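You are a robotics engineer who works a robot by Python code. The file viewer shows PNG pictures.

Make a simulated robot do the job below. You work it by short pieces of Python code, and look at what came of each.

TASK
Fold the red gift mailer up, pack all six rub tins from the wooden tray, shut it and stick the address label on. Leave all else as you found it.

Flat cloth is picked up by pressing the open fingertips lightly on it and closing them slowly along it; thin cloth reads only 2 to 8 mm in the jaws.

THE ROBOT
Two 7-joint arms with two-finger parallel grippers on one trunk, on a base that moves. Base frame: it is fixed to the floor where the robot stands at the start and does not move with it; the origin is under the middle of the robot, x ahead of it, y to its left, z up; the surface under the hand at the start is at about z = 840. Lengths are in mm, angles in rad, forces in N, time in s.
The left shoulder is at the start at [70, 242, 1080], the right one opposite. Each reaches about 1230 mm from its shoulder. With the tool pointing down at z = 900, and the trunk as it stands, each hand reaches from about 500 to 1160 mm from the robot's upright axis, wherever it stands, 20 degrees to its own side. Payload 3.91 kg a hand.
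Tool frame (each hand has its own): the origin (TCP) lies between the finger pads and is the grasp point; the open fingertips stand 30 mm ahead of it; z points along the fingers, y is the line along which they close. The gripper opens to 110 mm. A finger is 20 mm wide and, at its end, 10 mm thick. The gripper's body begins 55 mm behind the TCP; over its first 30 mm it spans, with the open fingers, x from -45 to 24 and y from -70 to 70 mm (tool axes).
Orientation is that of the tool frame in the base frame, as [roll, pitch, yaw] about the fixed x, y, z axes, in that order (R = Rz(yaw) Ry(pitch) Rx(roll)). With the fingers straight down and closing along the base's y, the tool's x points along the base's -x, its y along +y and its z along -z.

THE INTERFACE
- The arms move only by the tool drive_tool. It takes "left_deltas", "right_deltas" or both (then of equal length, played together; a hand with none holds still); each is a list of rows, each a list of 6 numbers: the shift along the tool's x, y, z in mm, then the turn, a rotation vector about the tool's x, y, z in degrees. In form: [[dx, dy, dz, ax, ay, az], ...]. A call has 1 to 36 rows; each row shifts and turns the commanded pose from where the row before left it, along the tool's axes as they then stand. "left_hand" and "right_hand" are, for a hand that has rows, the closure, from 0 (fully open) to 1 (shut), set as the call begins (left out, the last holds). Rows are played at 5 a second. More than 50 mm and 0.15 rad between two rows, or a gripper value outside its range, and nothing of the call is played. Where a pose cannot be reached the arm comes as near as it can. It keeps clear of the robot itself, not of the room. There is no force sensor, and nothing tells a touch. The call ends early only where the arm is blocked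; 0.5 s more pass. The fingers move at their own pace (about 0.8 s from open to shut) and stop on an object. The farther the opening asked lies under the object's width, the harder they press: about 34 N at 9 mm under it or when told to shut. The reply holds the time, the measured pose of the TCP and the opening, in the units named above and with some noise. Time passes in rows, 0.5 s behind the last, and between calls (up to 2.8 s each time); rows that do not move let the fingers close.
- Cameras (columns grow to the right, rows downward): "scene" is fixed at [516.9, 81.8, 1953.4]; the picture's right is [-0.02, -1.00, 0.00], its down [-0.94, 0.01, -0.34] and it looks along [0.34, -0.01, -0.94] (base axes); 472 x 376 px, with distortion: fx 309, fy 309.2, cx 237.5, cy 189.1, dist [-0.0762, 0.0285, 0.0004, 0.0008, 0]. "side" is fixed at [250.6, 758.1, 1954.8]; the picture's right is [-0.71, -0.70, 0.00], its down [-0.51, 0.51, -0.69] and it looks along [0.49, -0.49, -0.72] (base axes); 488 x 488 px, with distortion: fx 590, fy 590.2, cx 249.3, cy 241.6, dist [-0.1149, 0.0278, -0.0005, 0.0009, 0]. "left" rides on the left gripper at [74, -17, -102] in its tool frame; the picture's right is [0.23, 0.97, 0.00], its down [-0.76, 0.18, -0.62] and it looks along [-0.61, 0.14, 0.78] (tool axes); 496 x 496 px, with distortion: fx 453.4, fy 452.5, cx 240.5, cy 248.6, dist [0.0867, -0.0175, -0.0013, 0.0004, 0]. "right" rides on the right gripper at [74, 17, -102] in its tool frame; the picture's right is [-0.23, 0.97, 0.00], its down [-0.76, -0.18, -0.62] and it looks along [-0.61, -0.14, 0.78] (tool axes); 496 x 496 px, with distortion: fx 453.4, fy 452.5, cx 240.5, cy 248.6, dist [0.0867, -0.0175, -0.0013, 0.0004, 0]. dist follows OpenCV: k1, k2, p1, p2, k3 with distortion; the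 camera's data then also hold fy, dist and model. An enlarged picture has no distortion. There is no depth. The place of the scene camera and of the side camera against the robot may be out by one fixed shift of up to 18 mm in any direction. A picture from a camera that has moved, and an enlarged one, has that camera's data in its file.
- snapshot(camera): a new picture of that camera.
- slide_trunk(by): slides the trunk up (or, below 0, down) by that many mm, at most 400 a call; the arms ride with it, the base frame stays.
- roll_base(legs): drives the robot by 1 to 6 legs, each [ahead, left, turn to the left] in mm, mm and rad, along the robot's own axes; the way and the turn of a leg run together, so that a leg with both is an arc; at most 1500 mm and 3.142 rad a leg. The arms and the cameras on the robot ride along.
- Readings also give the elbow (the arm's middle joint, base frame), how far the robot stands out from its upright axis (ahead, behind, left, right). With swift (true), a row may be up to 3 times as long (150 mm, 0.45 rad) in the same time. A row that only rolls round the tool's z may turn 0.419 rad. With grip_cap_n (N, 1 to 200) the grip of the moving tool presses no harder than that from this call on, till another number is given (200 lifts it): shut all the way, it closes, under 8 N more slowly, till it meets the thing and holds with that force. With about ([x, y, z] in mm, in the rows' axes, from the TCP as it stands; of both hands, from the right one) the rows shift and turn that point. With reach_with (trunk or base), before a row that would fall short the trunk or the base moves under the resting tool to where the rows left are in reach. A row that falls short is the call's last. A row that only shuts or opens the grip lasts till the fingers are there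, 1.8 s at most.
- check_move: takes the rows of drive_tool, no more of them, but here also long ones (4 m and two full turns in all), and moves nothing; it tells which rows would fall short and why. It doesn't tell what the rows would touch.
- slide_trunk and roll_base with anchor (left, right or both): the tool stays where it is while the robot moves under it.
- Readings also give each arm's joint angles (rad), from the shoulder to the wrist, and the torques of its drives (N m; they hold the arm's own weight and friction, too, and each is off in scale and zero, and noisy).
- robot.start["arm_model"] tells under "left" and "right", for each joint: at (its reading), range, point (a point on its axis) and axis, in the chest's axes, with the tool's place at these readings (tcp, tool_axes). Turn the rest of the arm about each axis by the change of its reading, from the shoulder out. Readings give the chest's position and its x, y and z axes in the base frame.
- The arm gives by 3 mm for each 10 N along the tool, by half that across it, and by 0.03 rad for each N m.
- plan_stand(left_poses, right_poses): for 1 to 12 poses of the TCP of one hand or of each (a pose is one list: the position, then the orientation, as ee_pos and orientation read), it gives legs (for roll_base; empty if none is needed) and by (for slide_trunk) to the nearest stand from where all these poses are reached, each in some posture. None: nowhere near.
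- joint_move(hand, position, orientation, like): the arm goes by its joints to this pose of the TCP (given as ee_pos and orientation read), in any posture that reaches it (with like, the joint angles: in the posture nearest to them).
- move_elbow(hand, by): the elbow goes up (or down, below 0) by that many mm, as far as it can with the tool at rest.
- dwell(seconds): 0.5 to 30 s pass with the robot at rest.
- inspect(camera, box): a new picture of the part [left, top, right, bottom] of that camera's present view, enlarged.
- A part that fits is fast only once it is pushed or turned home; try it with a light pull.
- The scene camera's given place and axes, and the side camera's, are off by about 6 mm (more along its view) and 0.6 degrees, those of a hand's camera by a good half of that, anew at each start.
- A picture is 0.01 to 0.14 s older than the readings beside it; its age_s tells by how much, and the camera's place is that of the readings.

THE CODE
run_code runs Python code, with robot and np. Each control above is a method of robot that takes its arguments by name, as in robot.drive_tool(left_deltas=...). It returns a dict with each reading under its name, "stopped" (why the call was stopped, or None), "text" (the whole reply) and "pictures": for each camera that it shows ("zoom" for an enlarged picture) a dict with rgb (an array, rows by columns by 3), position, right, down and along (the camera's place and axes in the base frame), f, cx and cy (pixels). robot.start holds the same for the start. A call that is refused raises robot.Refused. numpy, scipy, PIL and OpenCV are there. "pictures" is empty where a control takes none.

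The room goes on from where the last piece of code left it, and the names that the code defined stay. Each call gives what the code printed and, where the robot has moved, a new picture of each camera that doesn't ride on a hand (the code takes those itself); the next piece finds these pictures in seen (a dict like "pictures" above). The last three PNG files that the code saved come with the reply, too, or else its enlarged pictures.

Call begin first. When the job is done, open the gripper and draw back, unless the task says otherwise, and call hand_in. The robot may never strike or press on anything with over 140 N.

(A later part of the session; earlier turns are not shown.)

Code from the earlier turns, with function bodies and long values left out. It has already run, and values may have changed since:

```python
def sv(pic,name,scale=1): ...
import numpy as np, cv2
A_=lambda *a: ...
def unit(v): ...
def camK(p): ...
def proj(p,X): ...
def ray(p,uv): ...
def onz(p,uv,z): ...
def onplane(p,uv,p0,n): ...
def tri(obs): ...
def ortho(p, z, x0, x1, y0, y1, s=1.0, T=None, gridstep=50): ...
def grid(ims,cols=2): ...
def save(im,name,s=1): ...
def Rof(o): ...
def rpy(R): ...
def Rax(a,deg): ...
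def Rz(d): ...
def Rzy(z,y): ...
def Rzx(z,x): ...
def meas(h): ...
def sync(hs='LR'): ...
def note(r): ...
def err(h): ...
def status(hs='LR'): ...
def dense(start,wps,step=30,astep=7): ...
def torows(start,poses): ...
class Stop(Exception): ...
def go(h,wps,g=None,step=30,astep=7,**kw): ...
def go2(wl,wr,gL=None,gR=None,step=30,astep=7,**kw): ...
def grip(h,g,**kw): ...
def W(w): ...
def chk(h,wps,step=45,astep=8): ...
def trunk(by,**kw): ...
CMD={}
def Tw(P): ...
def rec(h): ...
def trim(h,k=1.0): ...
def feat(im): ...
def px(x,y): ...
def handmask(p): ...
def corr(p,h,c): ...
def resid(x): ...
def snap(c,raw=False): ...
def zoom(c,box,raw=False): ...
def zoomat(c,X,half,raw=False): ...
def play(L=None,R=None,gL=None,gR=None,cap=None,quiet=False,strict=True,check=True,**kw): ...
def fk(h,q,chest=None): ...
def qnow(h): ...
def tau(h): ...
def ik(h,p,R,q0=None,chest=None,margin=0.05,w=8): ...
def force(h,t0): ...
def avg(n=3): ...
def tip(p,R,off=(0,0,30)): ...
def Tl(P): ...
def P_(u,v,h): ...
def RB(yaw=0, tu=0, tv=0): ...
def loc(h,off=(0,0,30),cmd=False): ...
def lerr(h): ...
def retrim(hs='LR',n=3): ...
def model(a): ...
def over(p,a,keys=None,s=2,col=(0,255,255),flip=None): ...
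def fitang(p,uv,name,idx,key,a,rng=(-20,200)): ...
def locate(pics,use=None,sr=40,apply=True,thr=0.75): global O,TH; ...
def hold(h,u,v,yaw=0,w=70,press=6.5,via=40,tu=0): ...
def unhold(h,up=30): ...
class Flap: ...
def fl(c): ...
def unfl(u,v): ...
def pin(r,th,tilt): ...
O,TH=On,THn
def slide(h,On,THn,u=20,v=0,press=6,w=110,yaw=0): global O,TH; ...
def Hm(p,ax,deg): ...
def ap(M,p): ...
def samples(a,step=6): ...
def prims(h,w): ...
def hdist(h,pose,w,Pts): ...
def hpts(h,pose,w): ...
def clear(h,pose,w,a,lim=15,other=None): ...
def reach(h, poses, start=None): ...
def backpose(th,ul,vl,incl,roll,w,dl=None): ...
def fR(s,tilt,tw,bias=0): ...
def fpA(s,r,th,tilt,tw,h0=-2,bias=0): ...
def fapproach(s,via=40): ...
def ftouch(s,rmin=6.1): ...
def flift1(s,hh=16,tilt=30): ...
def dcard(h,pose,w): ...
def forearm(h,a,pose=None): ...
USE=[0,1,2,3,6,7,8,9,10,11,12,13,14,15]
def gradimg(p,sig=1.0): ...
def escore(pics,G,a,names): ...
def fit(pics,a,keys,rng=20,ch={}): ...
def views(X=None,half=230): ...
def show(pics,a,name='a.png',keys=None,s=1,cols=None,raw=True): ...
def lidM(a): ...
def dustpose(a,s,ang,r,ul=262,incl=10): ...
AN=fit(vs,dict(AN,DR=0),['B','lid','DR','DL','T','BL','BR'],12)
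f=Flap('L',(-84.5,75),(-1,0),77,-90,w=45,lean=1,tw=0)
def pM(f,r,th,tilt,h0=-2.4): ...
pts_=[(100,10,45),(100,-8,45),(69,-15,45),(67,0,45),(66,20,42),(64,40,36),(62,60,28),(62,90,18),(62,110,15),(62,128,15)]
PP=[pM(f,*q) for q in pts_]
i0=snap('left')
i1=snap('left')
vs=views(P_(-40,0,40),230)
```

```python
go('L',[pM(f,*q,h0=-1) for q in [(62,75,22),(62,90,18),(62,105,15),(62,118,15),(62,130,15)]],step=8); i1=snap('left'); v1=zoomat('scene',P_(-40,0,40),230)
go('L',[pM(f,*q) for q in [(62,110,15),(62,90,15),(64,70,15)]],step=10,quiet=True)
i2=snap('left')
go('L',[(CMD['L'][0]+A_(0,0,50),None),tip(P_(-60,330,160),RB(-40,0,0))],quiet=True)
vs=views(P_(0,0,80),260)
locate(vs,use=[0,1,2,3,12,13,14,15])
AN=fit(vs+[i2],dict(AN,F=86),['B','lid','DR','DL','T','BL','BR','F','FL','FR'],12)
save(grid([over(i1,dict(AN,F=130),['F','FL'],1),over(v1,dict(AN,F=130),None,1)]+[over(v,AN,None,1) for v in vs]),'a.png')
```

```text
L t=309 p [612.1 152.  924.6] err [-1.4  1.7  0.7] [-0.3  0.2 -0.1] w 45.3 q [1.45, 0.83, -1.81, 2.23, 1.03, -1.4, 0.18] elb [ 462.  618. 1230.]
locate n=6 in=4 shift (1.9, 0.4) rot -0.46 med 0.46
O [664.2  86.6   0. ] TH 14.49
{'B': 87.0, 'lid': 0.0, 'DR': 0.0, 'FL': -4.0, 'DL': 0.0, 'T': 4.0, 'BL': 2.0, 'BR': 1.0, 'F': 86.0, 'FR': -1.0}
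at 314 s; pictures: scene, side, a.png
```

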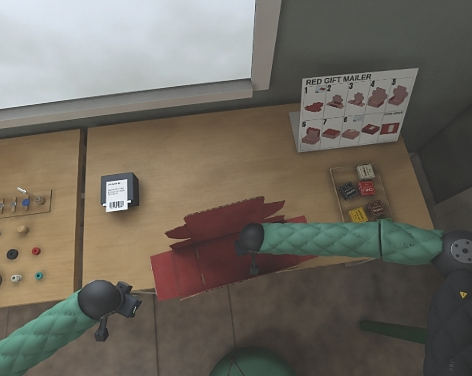

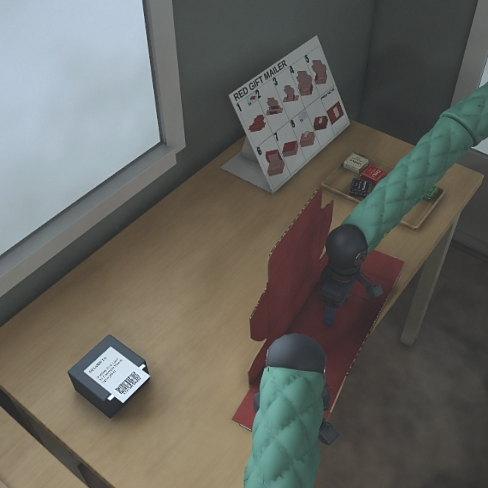

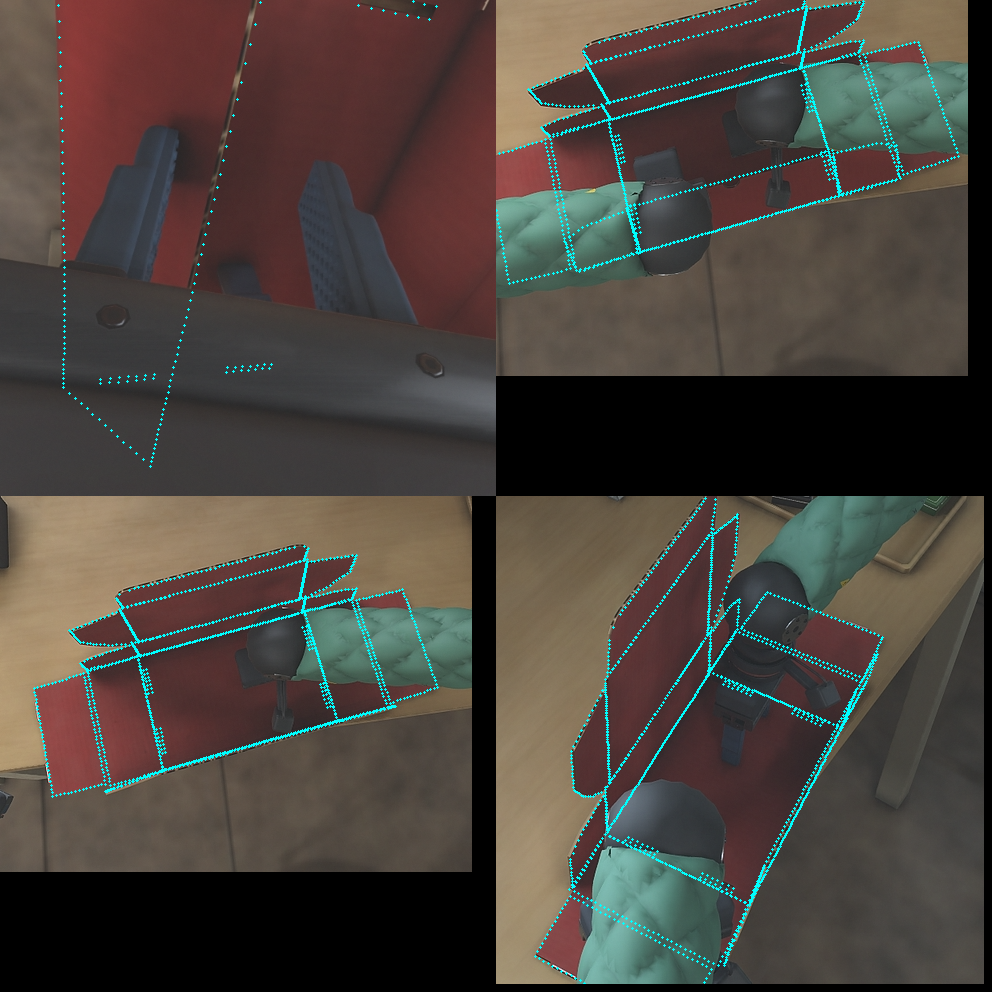

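```python
def earpose(a,wall,s,phi,R,r=62,hh=36,gap=0):
    if wall=='F': M=Hm((-84.5,0,-1.1),(0,1,0),a['F']); u=-84.5-hh
    else: M=Hm((84.5,0,-1.1),(0,-1,0),a['B']); u=84.5+hh
    M=M@Hm((0,s*128,-1.1),(s,0,0),phi); c=P_(*ap(M,(u,s*(128+r),-1.1))); n=Rz(TH)@M[:3,:3]@A_(0,0,-1)
    sup=10*np.sign(-n@R[:,0])*R[:,0]+10*np.sign(-n@R[:,1])*R[:,1]
    tang=sup-n*(sup@n)
    return tip(c+n*(1.2+gap+abs(sup@n)),R)
def earplan(a,wall,s,end=136):
    out=[]
    for phi in [-14,0,15,30,45,60,75,90,102,114,125,end]:
        k=np.clip(phi/end,0,1)
        if wall=='F': R=RB(0,10*(1-k),-s*(12+10*k))
        else: R=RB(0,-8*(1-k)+10*k,-s*(38-8*k))
        out.append((phi,earpose(a,wall,s,phi,R)))
    return out
for wall in 'FB':
    EP=earplan(AN,wall,1)
    for phi,p in EP: print(wall,phi,clear('L',p,0,dict(AN,**{wall+'L':max(phi,0)},**({'FL':90} if wall=='B' else {})),other=('R',meas('R'),70)))
    print(reach('L',[p for _,p in EP]))
```

```text
F -14 
F 0 f+/FL 1, f-/FL 1
F 15 f+/FL 4, f-/FL 1
F 30 f+/FL 6, f-/FL 1
F 45 f+/FL 8, f-/FL 1
F 60 f+/FL 10, f-/FL -0
F 75 f+/FL 11, f-/FL 0
F 90 f+/FL 11, f-/FL -0
F 102 f+/FL 10, f-/FL 0
F 114 f+/FL 10, f-/FL 1
F 125 f+/FL 9, f-/FL 1
F 136 f+/FL 8, f-/FL 1
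every row is in reach
B -14 body/DL 14
B 0 f+/BL 2, f-/BL 1, body/DL 14
B 15 f+/BL 4, f-/BL 1, body/DL 13
B 30 f+/BL 6, f-/BL 1, body/DL 8
B 45 f+/BL 7, f-/BL 0, body/DL 1
B 60 f+/BL 9, f-/BL 1, body/DL 7
B 75 f+/BL 10, f-/BL 0
B 90 f+/BL 10, f-/BL -0
B 102 f+/BL 9, f-/BL 1
B 114 f+/BL 9, f-/BL 0
B 125 f+/BL 8, f-/BL 0
B 136 f+/BL 7, f-/BL 1
every row is in reach
at 314 s; pictures: scene, side
```

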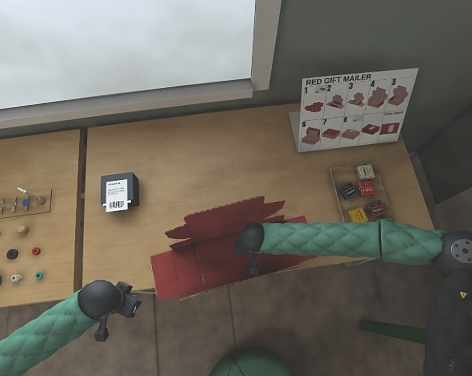

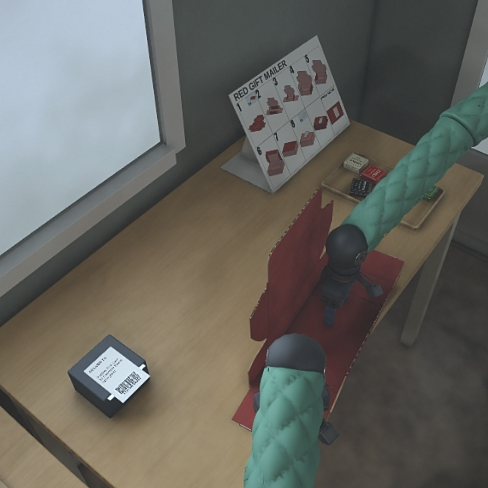

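```python
def earplan(a,wall,s,end=136):
    out=[]
    for phi in [-14,0,15,30,45,60,75,90,102,114,125,end]:
        k=np.clip(phi/end,0,1)
        if wall=='F': R=RB(0,10*(1-k),-s*(12+10*k))
        else: R=RB(0,-8*(1-k)+10*k,-s*np.interp(phi,[60,end],[50,30]))
        out.append((phi,earpose(a,wall,s,phi,R)))
    return out
EP=earplan(AN,'F',1); p0=EP[0][1]
go('L',[(p0[0]+Rz(TH)@A_(-10,20,70),p0[1])],g=1,quiet=True); retrim('L',2)
go('L',[p0],step=15,quiet=True)
go('L',[p for _,p in EP[1:8]],step=10); i1=snap('left'); j1=snap('right')
go('L',[p for _,p in EP[8:]],step=8); i2=snap('left')
go('L',[p for _,p in EP[-2:4:-1]],step=15,quiet=True); i3=snap('left')
AN=fit([i3],dict(AN,FL=90),['FL'],20)
save(grid([over(i1,dict(AN,FL=90),None,1,flip=1),over(i2,dict(AN,FL=136),None,1,flip=1),over(i3,AN,None,1,flip=1)],3),'a.png')
```

```text
trim {'L': array([ 0.6,  0.3, -1.7])}
L t=322 p [601.4 224.4 911.3] err [0.4 0.8 1.2] [-0.1 -0.2  0.2] w 0.0 q [1.33, 1.1, -1.72, 2.21, 1.24, -1.02, 1.43] elb [ 341.  708. 1215.]
L t=324 p [606.5 180.7 911.1] err [1.  1.  2.1] [-0.2 -0.4  0.1] w 0.0 q [1.3, 1.03, -1.69, 2.19, 1.29, -0.98, 1.43] elb [ 368.  688. 1203.]
{'B': 87.0, 'lid': 0.0, 'DR': 0.0, 'FL': 89.0, 'DL': 0.0, 'T': 4.0, 'BL': 2.0, 'BR': 1.0, 'F': 86.0, 'FR': -1.0}
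at 326 s; pictures: scene, side, a.png
```

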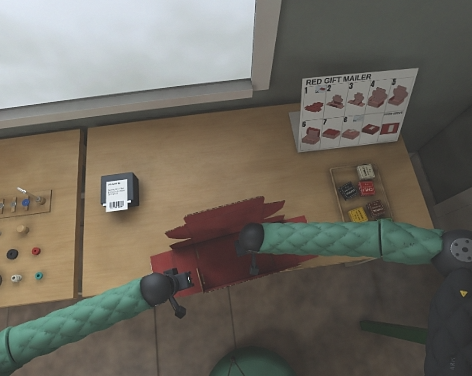

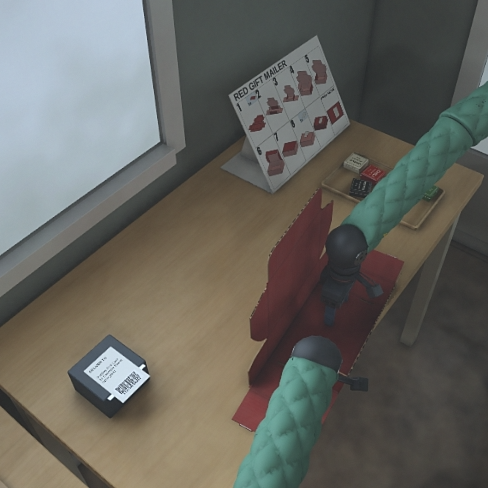

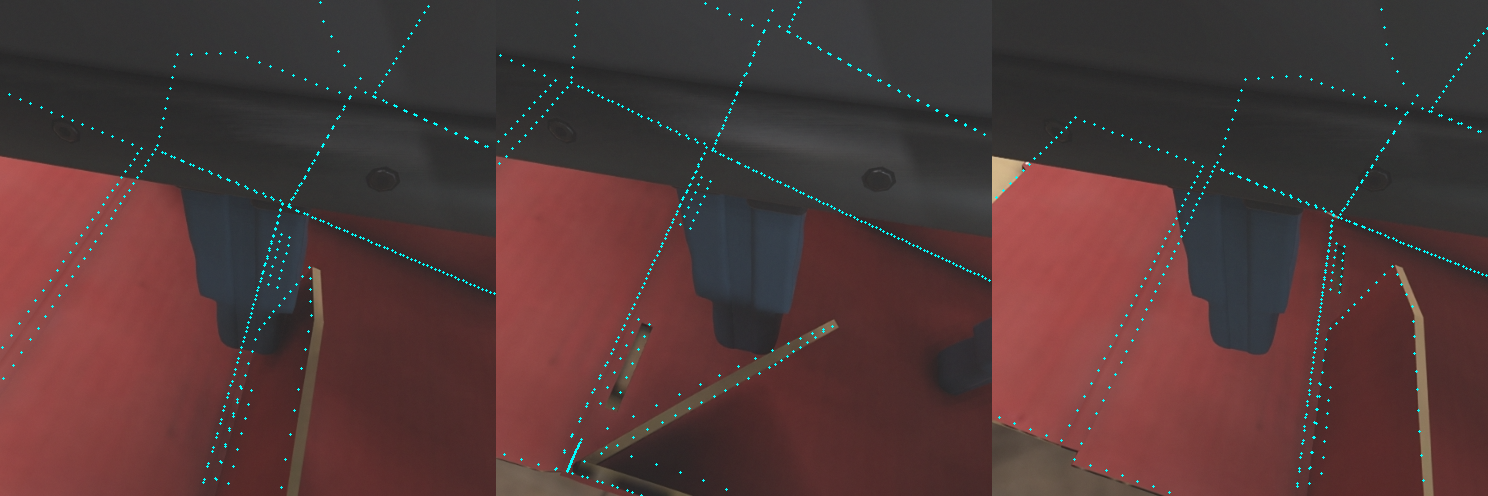

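```python
EP=earplan(AN,'B',1); p0=EP[0][1]
for phi,p in EP: print(phi,clear('L',p,0,dict(AN,BL=max(phi,0)),other=('R',meas('R'),70)))
out=Rz(TH)@A_(0,55,25)
go('L',[tip(P_(0,250,70),RB(0,0,-40)),(p0[0]+out,p0[1])],quiet=True); retrim('L',2)
go('L',[p0],step=15,quiet=True); i0=snap('left')
go('L',[p for _,p in EP[1:8]],step=10); i1=snap('left')
go('L',[p for _,p in EP[8:]],step=8); i2=snap('left')
go('L',[p for _,p in EP[-2:4:-1]],step=15,quiet=True); i3=snap('left')
AN=fit([i3],dict(AN,BL=90),['BL'],20)
save(grid([over(i0,dict(AN,BL=0),None,1,flip=1),over(i1,dict(AN,BL=90),None,1,flip=1),over(i2,dict(AN,BL=136),None,1,flip=1),over(i3,AN,None,1,flip=1)],2),'a.png')
```

```text
-14 
0 f+/BL 2, f-/BL 1
15 f+/BL 3, f-/BL 1
30 f+/BL 5, f-/BL 1
45 f+/BL 6, f-/BL 1
60 f+/BL 7, f-/BL 1
75 f+/BL 8, f-/BL 1
90 f+/BL 9, f-/BL 0
102 f+/BL 9, f-/BL 0
114 f+/BL 9, f-/BL -0
125 f+/BL 8, f-/BL 1
136 f+/BL 7, f-/BL 1
trim {'L': array([0.1, 0.4, 1.1])}
L t=334 p [646.1 244.4 902.8] err [-0.5  0.  -0.1] [-0.2 -0.4 -0.2] w 0.0 q [1.35, 1.18, -1.81, 2.09, 1.57, -0.53, 1.03] elb [ 302.  729. 1225.]
L t=336 p [664.6 198.8 906.7] err [-0.3  1.   0.9] [-0.2 -0.3  0.2] w 0.0 q [1.41, 1.05, -1.83, 2.13, 1.15, -0.73, 1.5] elb [ 365.  692. 1226.]
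{'B': 87.0, 'lid': 0.0, 'DR': 0.0, 'FL': 89.0, 'DL': 0.0, 'T': 4.0, 'BL': 98.0, 'BR': 1.0, 'F': 86.0, 'FR': -1.0}
at 338 s; pictures: scene, side, a.png
```

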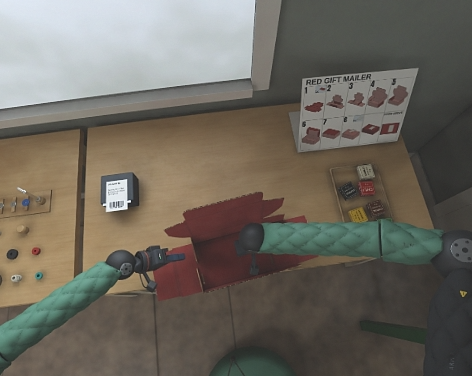

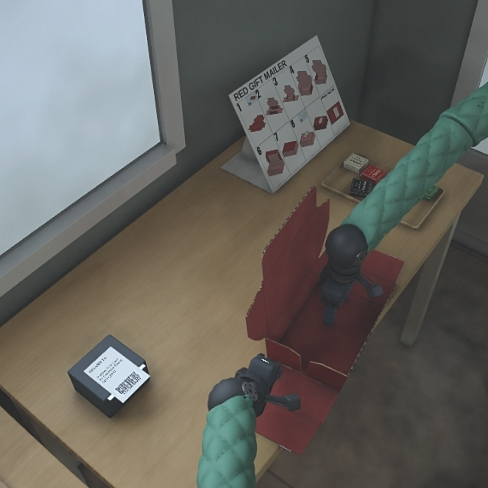

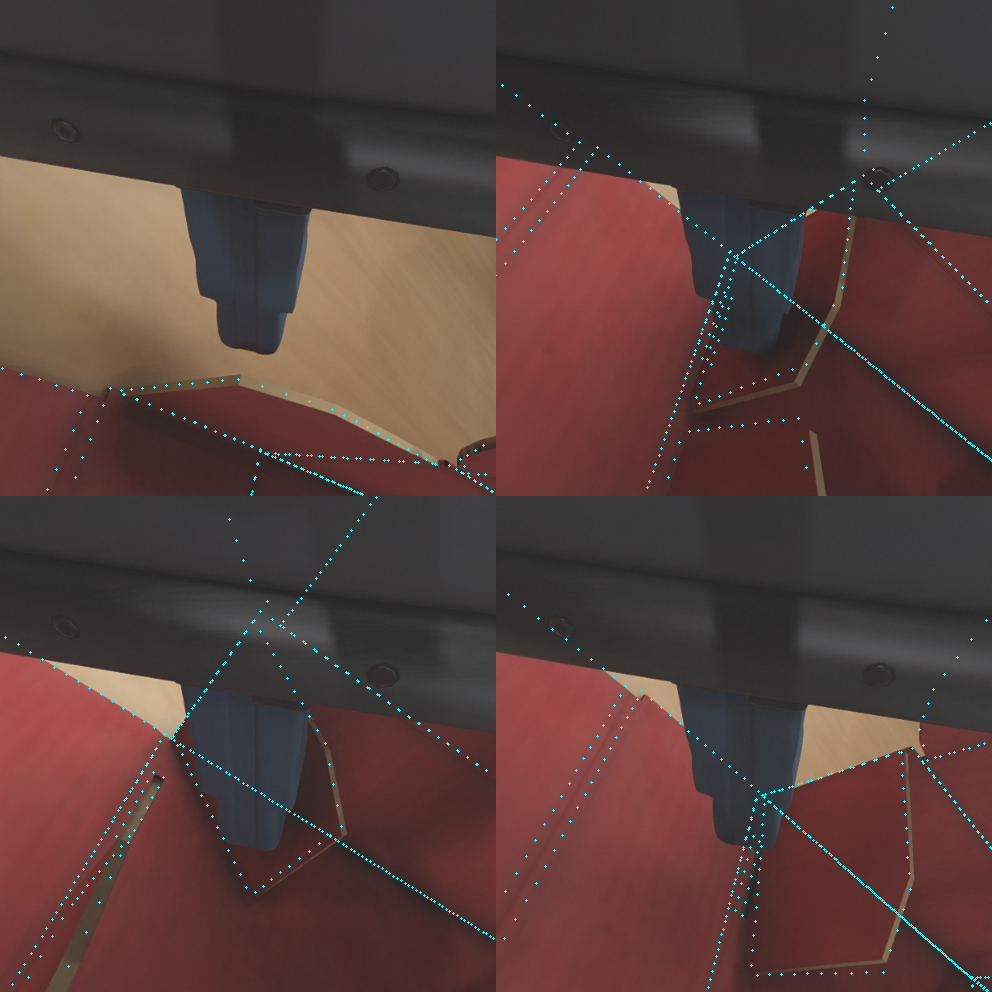

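```python
unhold('R',60)
go2([tip(P_(10,260,90),RB(0,0,-40)),tip(P_(10,420,170),RB(0,0,0))],[tip(P_(-10,-60,130),RB()),tip(P_(-30,-380,170),RB())],quiet=True)
vs=views(P_(0,0,80),260)
locate(vs,use=[0,1,2,3,12,13,14,15,8,10])
AN=fit(vs,AN,['B','lid','DR','DL','T','BL','BR','F','FL','FR','B','lid'],10)
show(vs,AN,s=1.5)
```

```text
locate n=7 in=5 shift (0.0, -0.2) rot -0.01 med 0.49
O [664.3  86.4   0. ] TH 14.48
{'B': 84.0, 'lid': 1.0, 'DR': 0.0, 'FL': 89.0, 'DL': 1.0, 'T': 3.0, 'BL': 91.0, 'BR': 2.0, 'F': 83.0, 'FR': 0.0}
at 343 s; pictures: scene, side, a.png
```

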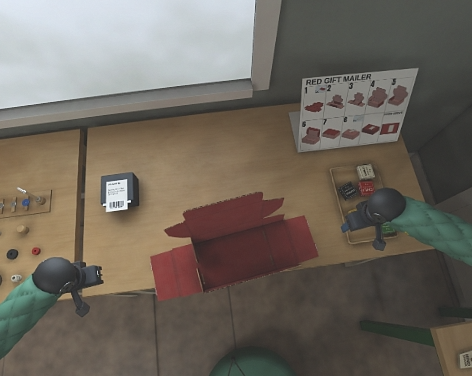

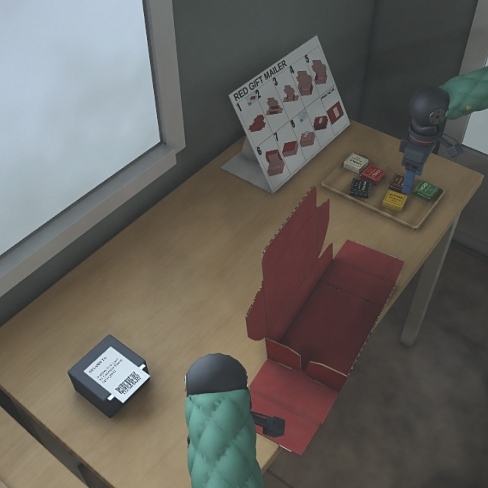

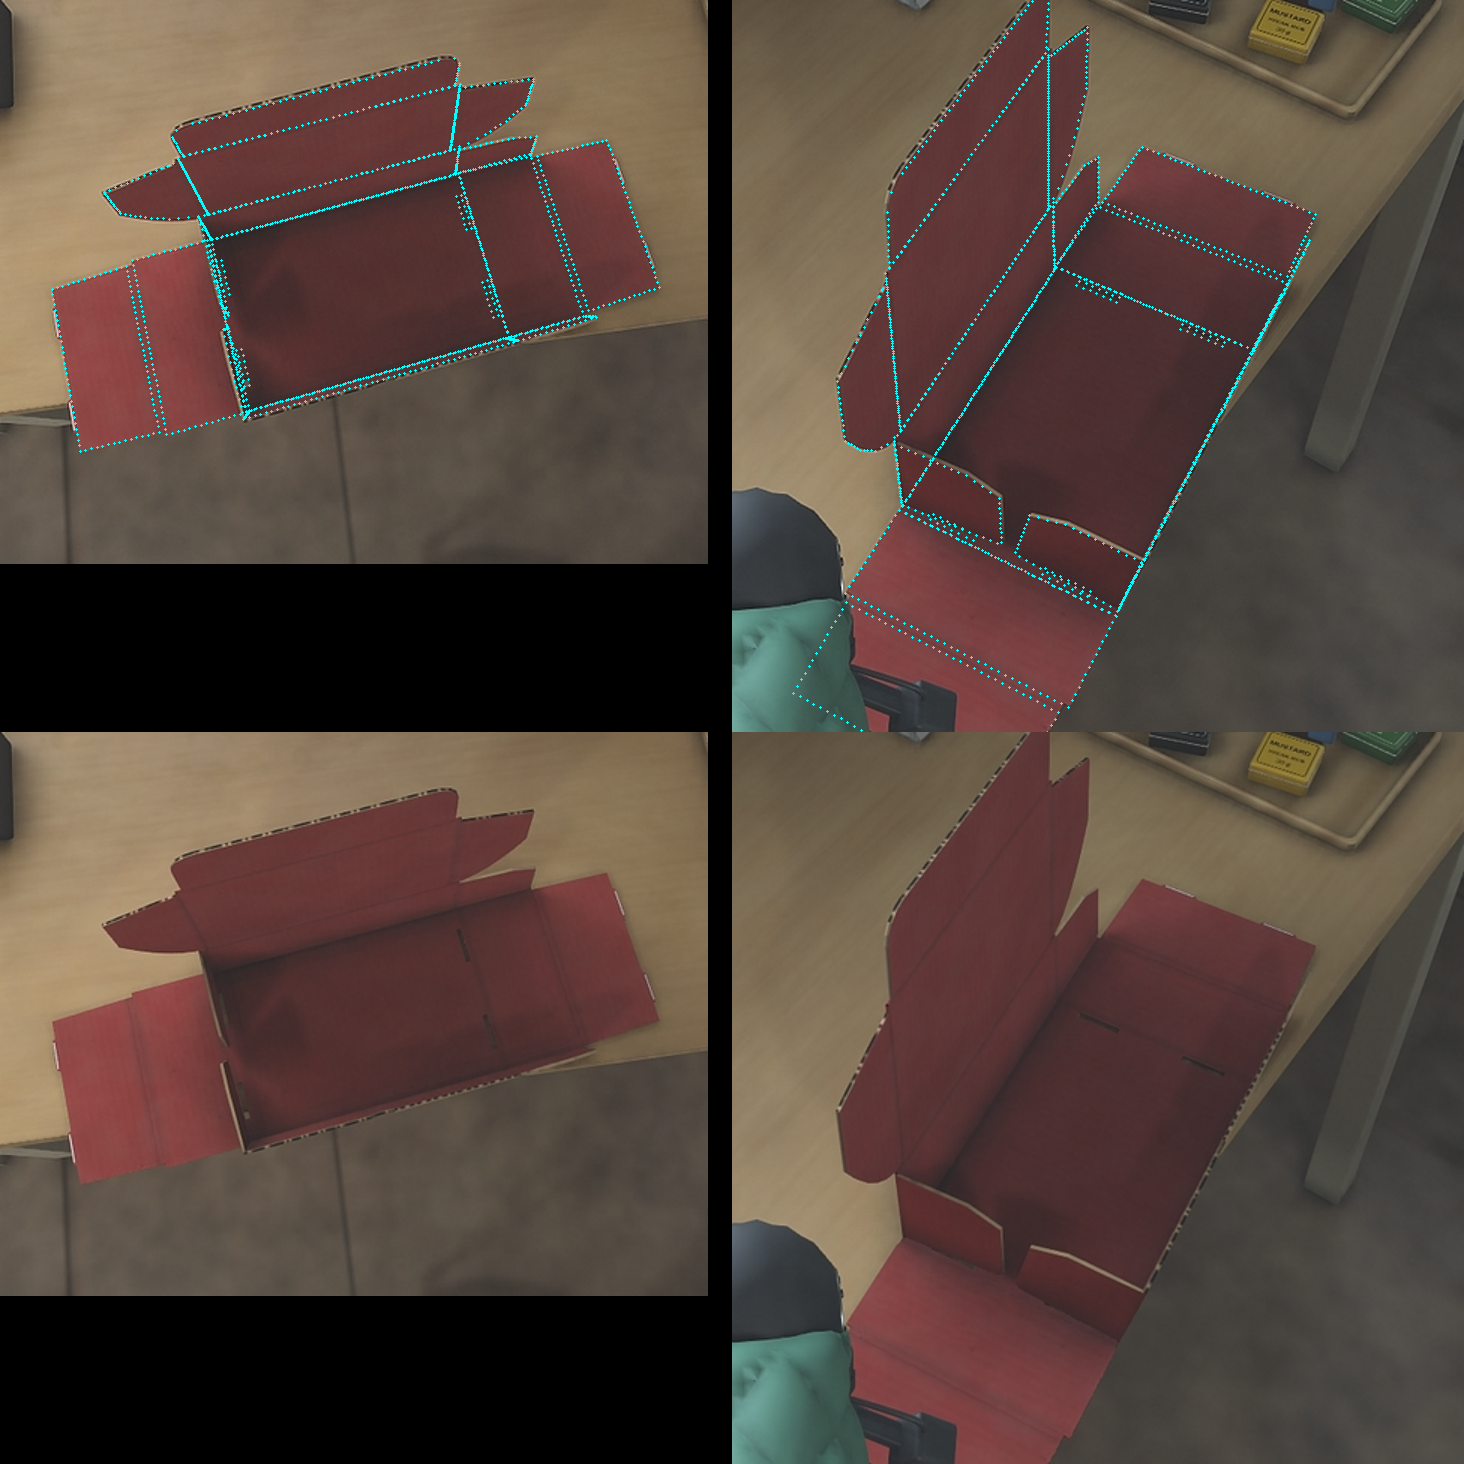

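```python
go('L',[tip(P_(-5,50,150),RB())],g=W(70),quiet=True); retrim('L',2)
hold('L',5,50,w=70,press=7,via=100)
def doear(h,wall,s,end=136,hh=26):
    global AN
    key=wall+('L' if s>0 else 'R'); oh='L' if h=='R' else 'R'
    EP=[]
    for phi in [-14,0,15,30,45,60,75,90,102,114,125,end]:
        k=np.clip(phi/end,0,1)
        R=RB(0,12*(1-k),-s*(12+10*k)) if wall=='F' else RB(0,-10*(1-k)+10*k,-s*np.interp(phi,[60,end],[50,30]))
        EP.append((phi,earpose(AN,wall,s,phi,R,hh=hh if wall=='F' else 32)))
    for phi,p in EP:
        c=clear(h,p,0,dict(AN,**{key:max(phi,0)}),other=(oh,meas(oh),70)); c=[x for x in c.split(', ') if x and not (x[0]=='f' and key in x)]
        if c: print(phi,c)
    return EP
EP=doear('R','F',-1); p0=EP[0][1]
go('R',[(p0[0]+Rz(TH)@A_(-15,-20,80),p0[1])],g=1,quiet=True); retrim('R',2)
go('R',[p0],step=15,quiet=True); i0=snap('right')
go('R',[p for _,p in EP[1:8]],step=10,quiet=True); i1=snap('right')
go('R',[p for _,p in EP[8:]],step=8); i2=snap('right')
go('R',[p for _,p in EP[-2:4:-1]],step=15,quiet=True); i3=snap('right')
AN=fit([i3],dict(AN,FR=90),['FR'],20)
save(grid([over(i0,dict(AN,FR=0),None,1,flip=1),over(i1,dict(AN,FR=90),None,1,flip=1),over(i2,dict(AN,FR=136),None,1,flip=1),over(i3,AN,None,1,flip=1)],2),'a.png')
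EP=doear('R','B',-1)
```

```text
trim {'L': array([ 0.5, -0.4,  1.1])}
hold L [ 5.7 51.8 -0.5] [0.6 1.8 6.5]
trim {'R': array([-0.3, -3.3, -0.6])}
R t=361 p [657.2 -21.8 901.4] err [ 0.2  1.8 -0.2] [-0.2  0.2 -0.3] w 0.3 q [1.58, 0.63, -1.96, 1.95, -1.5, 0.88, -2.15] elb [ 524. -535. 1265.]
{'B': 84.0, 'lid': 1.0, 'DR': 0.0, 'FL': 89.0, 'DL': 1.0, 'T': 3.0, 'BL': 91.0, 'BR': 2.0, 'F': 83.0, 'FR': 92.0}
at 363 s; pictures: scene, side, a.png
```

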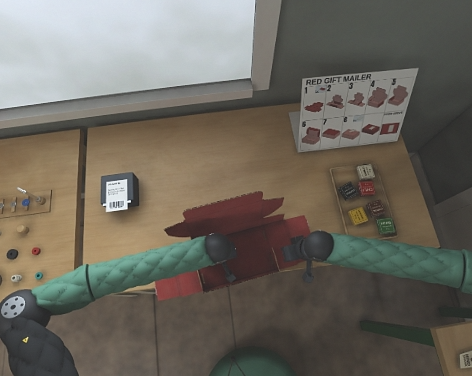

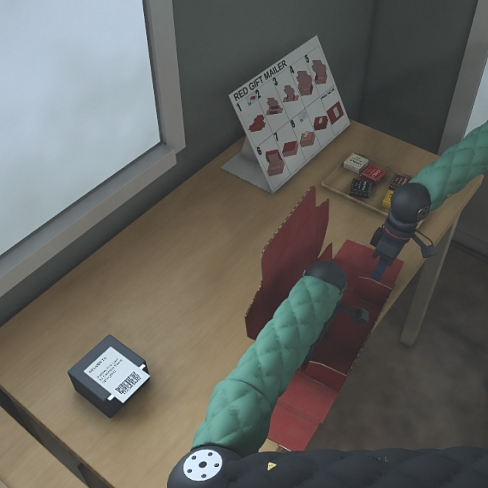

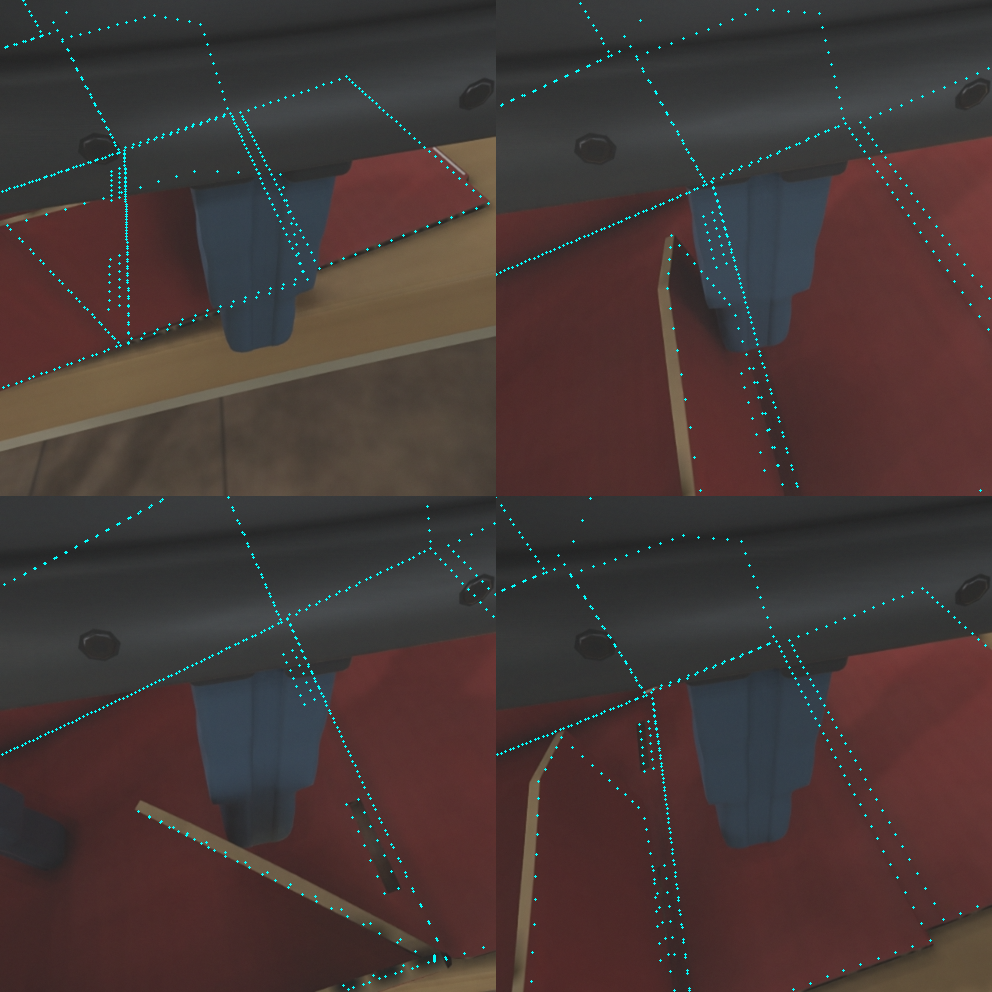

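```python
p0=EP[0][1]; out=Rz(TH)@A_(0,-55,25)
go('R',[tip(P_(0,-250,70),RB(0,0,40)),(p0[0]+out,p0[1])],quiet=True); retrim('R',2)
go('R',[p0],step=15,quiet=True); i0=snap('right')
go('R',[p for _,p in EP[1:8]],step=10,quiet=True); i1=snap('right')
go('R',[p for _,p in EP[8:]],step=8); i2=snap('right')
go('R',[p for _,p in EP[-2:4:-1]],step=15,quiet=True); i3=snap('right')
go('R',[tip(P_(10,-260,90),RB(0,0,40)),tip(P_(-30,-400,170),RB())],quiet=True)
vs=views(P_(0,0,80),260)
locate(vs,use=[0,1,2,3,12,13,14,15,8,10,9,11])
AN=fit(vs+[i3],dict(AN,BR=90),['B','lid','BR','F','FR','B','lid'],8)
save(grid([over(i2,dict(AN,BR=136),None,1,flip=1),over(i3,AN,None,1,flip=1)]+[over(v,AN,None,1) for v in vs],2),'a.png')
```

```text
trim {'R': array([ 1. ,  1.7, -0.3])}
R t=373 p [719.6 -11.2 904.1] err [-1.  -1.3 -0.3] [-0.   0.2 -0. ] w 0.3 q [1.33, 0.68, -1.68, 1.87, -1.65, 0.86, -2.21] elb [ 498. -556. 1175.]
locate n=8 in=4 shift (2.5, -0.2) rot -0.32 med 5.51
O [666.8  86.8   0. ] TH 14.16
{'B': 85.0, 'lid': -1.0, 'DR': 0.0, 'FL': 89.0, 'DL': 1.0, 'T': 3.0, 'BL': 91.0, 'BR': 91.0, 'F': 81.0, 'FR': 87.0}
at 379 s; pictures: scene, side, a.png
```

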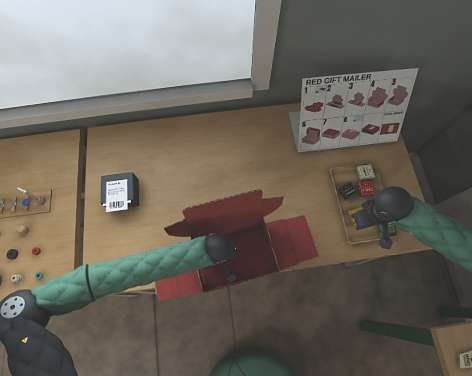

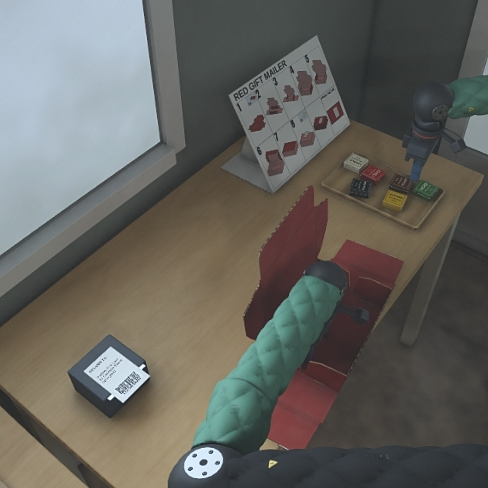

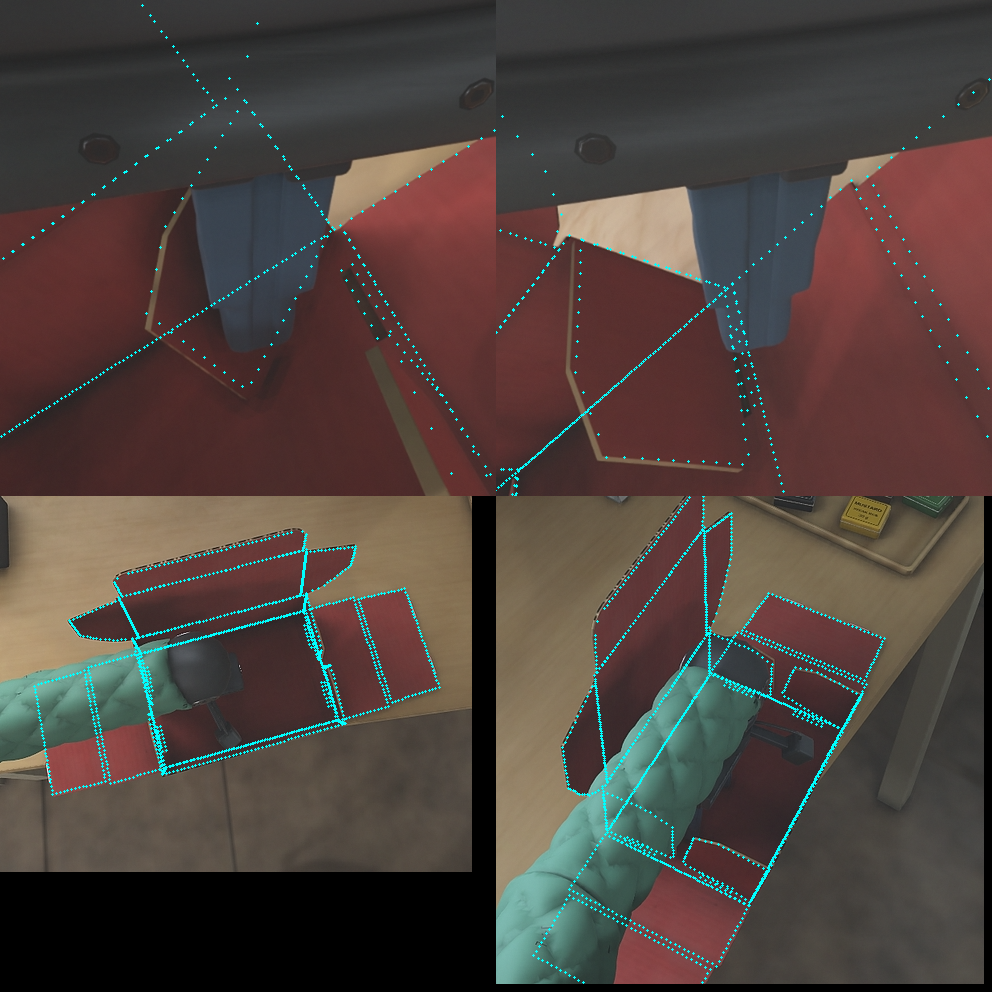

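```python
lib13=r'''
def fitpose(pics,a,names,rng=4,arng=1.2,sig=1.3):
    global O,TH
    G=[gradimg(p,sig) for p in pics]; O0,T0=O.copy(),TH; x=np.zeros(3)
    def sc_(x):
        global O,TH
        O=O0+Rz(T0)@A_(x[0],x[1],0); TH=T0+x[2]; return escore(pics,G,a,names)
    for it,k in enumerate([1,0.5,0.25]):
        for i,r in enumerate([rng,rng,arng]):
            ts=np.linspace(-r*k,r*k,13); s=[sc_(x+np.eye(3)[i]*t) for t in ts]; x[i]+=ts[int(np.argmax(s))]
    sc_(x); print('pose shift %.1f %.1f %.2f'%tuple(x),'O',O,'TH %.2f'%TH)
'''
open('lib13.py','w').write(lib13); exec(lib13)
O=A_(664.3,86.4,0); TH=14.48
unhold('L',110); go('L',[tip(P_(-30,300,170),RB()),tip(P_(-40,430,150),RB())],quiet=True)
vs=views(P_(0,0,50),240)
fitpose(vs[:1],AN,['SL','IL','SR','IR']); locate(vs[:1],use=[0,1,2,3,12,13,14,15,8,10,9,11],apply=False,sr=10)
AN=fit(vs,AN,['B','lid','BR','BL','F','FR','FL','B','lid'],8)
show(vs,AN,s=1.5,raw=False)
go('R',[tip(P_(-5,-55,150),RB())],g=W(70),quiet=True); retrim('R',2)
hold('R',5,-55,w=70,press=7.5,via=100)
print(Tl(A_(527.6,608.5,0)+np.outer(np.linspace(0.15,0.65,6),A_(151.3,-1279.3,0))))
```

```text
pose shift -1.0 -1.5 -0.15 O [663.7  84.7   0. ] TH 14.33
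locate n=3 in=2 shift (1.2, 0.9) rot 0.15 med 0.17
{'B': 83.0, 'lid': 0.0, 'DR': 0.0, 'FL': 88.0, 'DL': 1.0, 'T': 3.0, 'BL': 91.0, 'BR': 88.0, 'F': 84.0, 'FR': 90.0}
trim {'R': array([-0.2, -0.9, -0.4])}
hold R [  4.2 -54.6  -0.9] [-0.7  0.6  6.6]
[[ -27.7  349.7    0. ]
 [ -44.7  222.     0. ]
 [ -61.7   94.3    0. ]
 [ -78.7  -33.4    0. ]
 [ -95.8 -161.1    0. ]
 [-112.8 -288.8    0. ]]
at 393 s; pictures: scene, side, a.png
```

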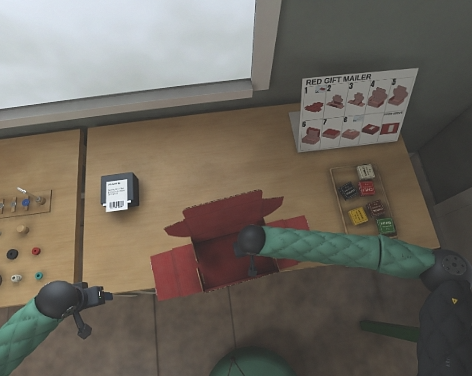

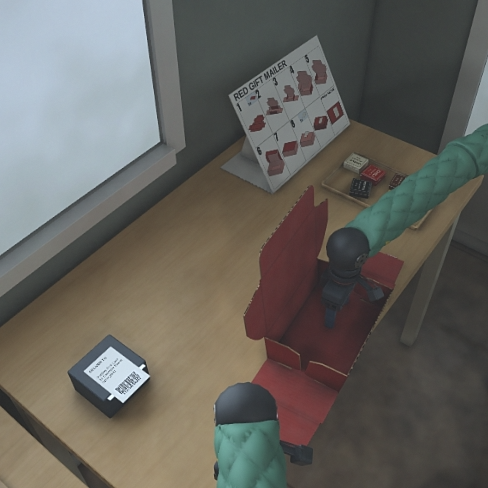

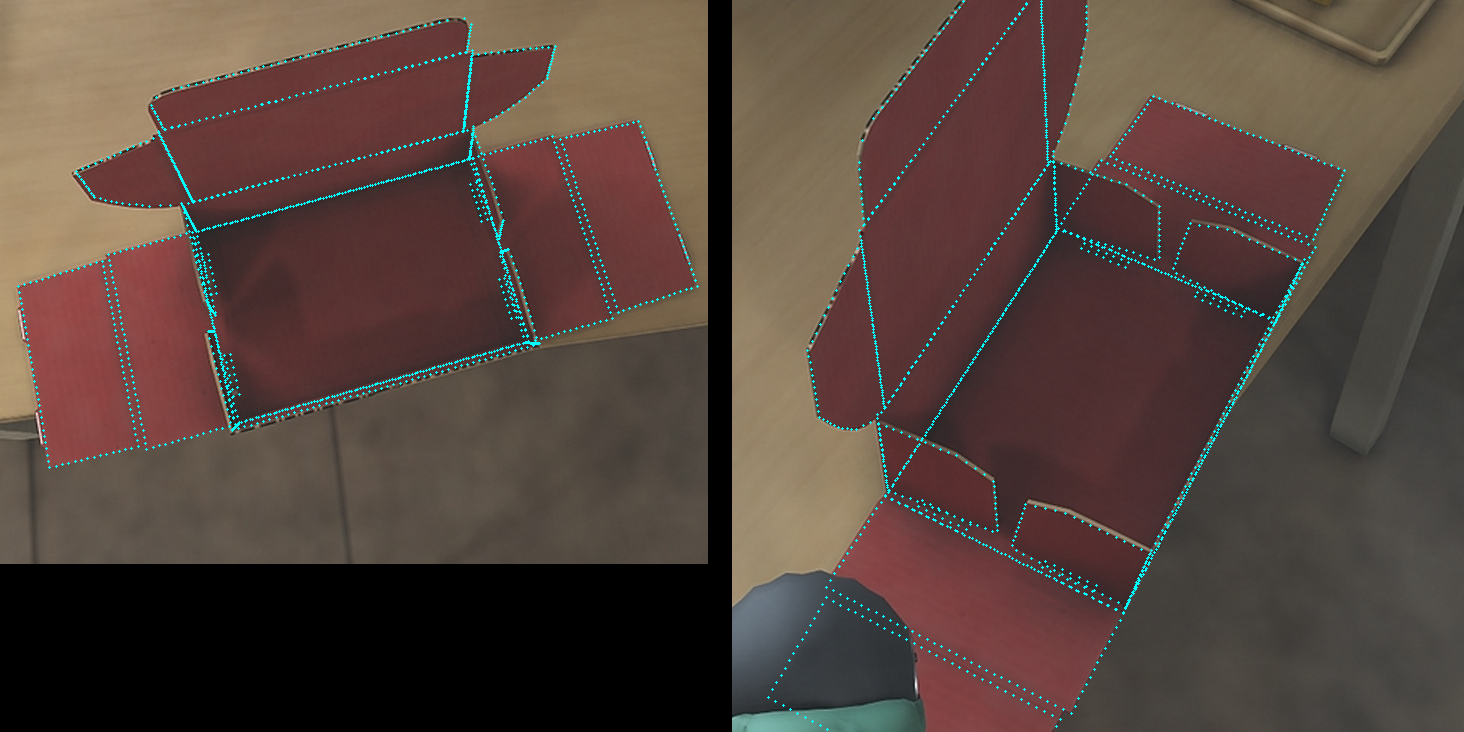

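```python
O=A_(664.3,86.0,0); TH=14.45
def sideM(s,th,psi): return Hm((0,s*131.5,-1.1),(s,0,0),th)@Hm((0,s*208.5,-1.1),(s,0,0),psi/2)@Hm((0,s*215,-1.1),(s,0,0),psi/2)
def sidepush(s,th,psi,tilt,w,u,ri=57):
    c=ap(sideM(s,th,psi),(u,s*(215+ri),-2.4)); return tip(P_(*c),RB(0,0,-s*tilt),(0,s*w/2,30))
plan=[(-7,0,45,-68),(0,0,45,-68),(8,6,45,-68),(16,12,45,-64),(30,18,45,-55),(45,21,42,-45),(60,24,40,-35),(75,28,40,-25),(90,32,40,-20),(91,46,40,-20),(91,62,40,-20)]
PP=[sidepush(1,t,p,ti,45,u) for t,p,ti,u in plan]
for q,p in zip(plan,PP): print(q,clear('L',p,45,dict(AN,SL=max(0,q[0]),IL=q[1]),other=('R',meas('R'),70)))
pa=tip(P_(-68,305,-15),RB(0,0,-45),(0,22.5,30))
go('L',[(pa[0]+A_(0,0,60),pa[1])],g=W(45),quiet=True); retrim('L',2)
go('L',[pa,PP[0]],step=10,quiet=True); i0=snap('left')
go('L',PP[1:6],step=10); i1=snap('left')
save(grid([over(i0,AN,None,1,flip=1),over(i1,dict(AN,SL=45,IL=21),None,1,flip=1),over(snap('right'),dict(AN,SL=45,IL=21),None,1,flip=1)],3),'a.png')
```

```text
(-7, 0, 45, -68) f+/IL -1, f-/IL 13, f+/table -26, f-/table 15
(0, 0, 45, -68) f+/IL -5, f+/table -8
(8, 6, 45, -68) f+/IL -6
(16, 12, 45, -64) f+/IL -4
(30, 18, 45, -55) f+/IL 1
(45, 21, 42, -45) f+/IL 1
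(60, 24, 40, -35) f+/IL 1
(75, 28, 40, -25) f+/IL 1
(90, 32, 40, -20) f+/IL 1
(91, 46, 40, -20) f+/IL 1
(91, 62, 40, -20) f+/IL -1, f-/OTHER 30
trim {'L': array([ 1.2, -1.1,  0.8])}
L t=403 p [566.  287.4 989.3] err [-0.5  2.2 -0.9] [-0.  -0.   0.1] w 45.0 q [1.32, 1.39, -1.64, 2.27, 1.74, -0.71, 0.93] elb [ 198.  770. 1251.]
at 403 s; pictures: scene, side, a.png
```

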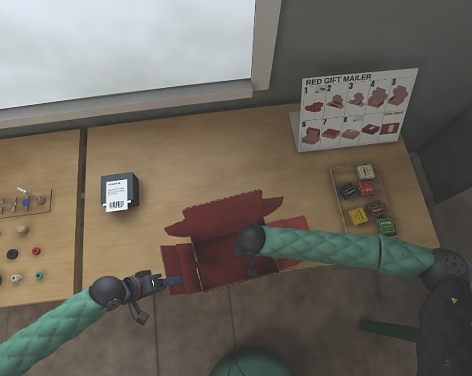

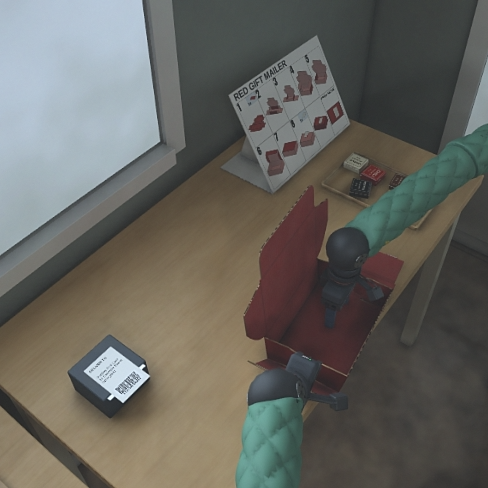

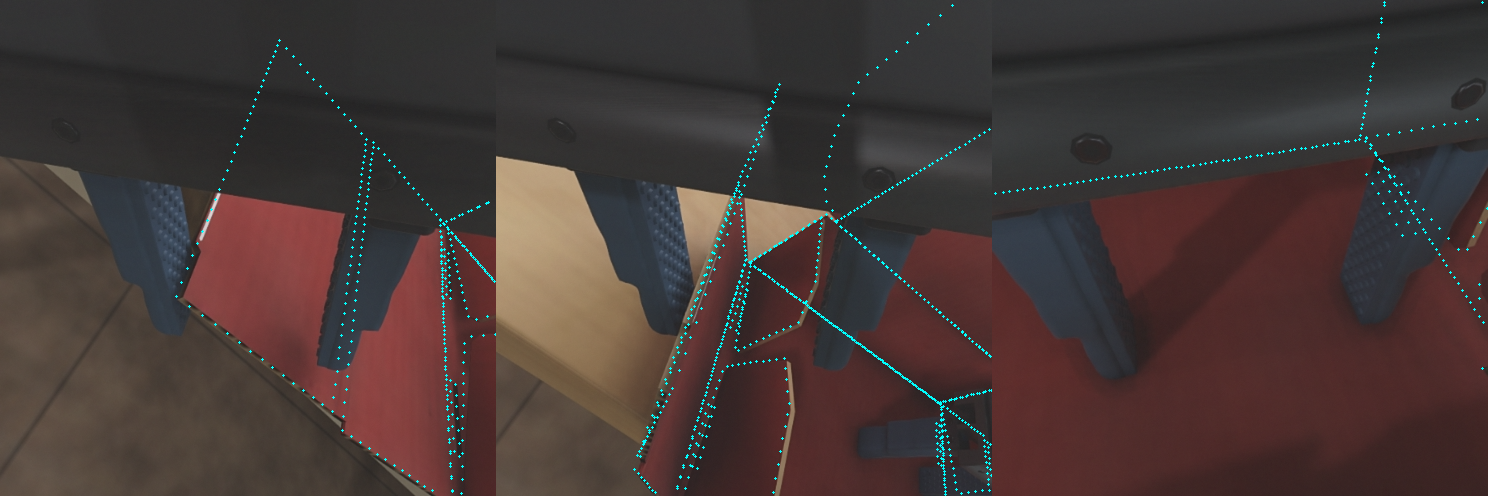

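```python
go('L',PP[6:9],step=10); i1=snap('left')
go('L',PP[9:],step=8); i2=snap('left'); v2=zoomat('scene',P_(0,120,80),150)
a1=fit([i1],dict(AN,SL=90,IL=32),['IL'],15); a2=fit([i2],dict(AN,SL=90,IL=62),['IL'],15)
go('L',[PP[9],PP[8],PP[7],PP[6],sidepush(1,48,15,45,45,-25)],step=14,quiet=True); i3=snap('left'); v3=zoomat('scene',P_(0,120,80),150)
AN=fit([i3,v3],dict(AN,SL=55,IL=25),['SL','IL','SL','IL'],15,ch={'SL':['SL']})
save(grid([over(i1,a1,None,1,flip=1),over(i2,a2,None,1,flip=1),over(i3,AN,None,1,flip=1),over(v2,a2,None,1),over(v3,AN,None,1),i3['rgb'][::-1,::-1]],3),'a.png')
```

```text
L t=406 p [ 618.1  180.  1010.7] err [-1.2 -0.4 -0.5] [-0.1 -0.1 -0. ] w 44.8 q [1.36, 1.15, -1.61, 2.23, 1.56, -0.76, 1.25] elb [ 322.  720. 1233.]
L t=407 p [625.1 158.3 988. ] err [-0.2  1.2 -0.5] [-0.1 -0.1  0.1] w 44.8 q [1.33, 1.09, -1.62, 2.2, 1.49, -0.74, 1.3] elb [ 342.  703. 1222.]
{'B': 83.0, 'lid': 0.0, 'DR': 0.0, 'FL': 88.0, 'DL': 1.0, 'T': 3.0, 'BL': 91.0, 'BR': 88.0, 'F': 84.0, 'FR': 90.0, 'SL': 90, 'IL': 34.0}
{'B': 83.0, 'lid': 0.0, 'DR': 0.0, 'FL': 88.0, 'DL': 1.0, 'T': 3.0, 'BL': 91.0, 'BR': 88.0, 'F': 84.0, 'FR': 90.0, 'SL': 90, 'IL': 63.0}
{'B': 83.0, 'lid': 0.0, 'DR': 0.0, 'FL': 88.0, 'DL': 1.0, 'T': 3.0, 'BL': 91.0, 'BR': 88.0, 'F': 84.0, 'FR': 90.0, 'SL': 57.0, 'IL': 24.0}
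at 411 s; pictures: scene, side, a.png
```

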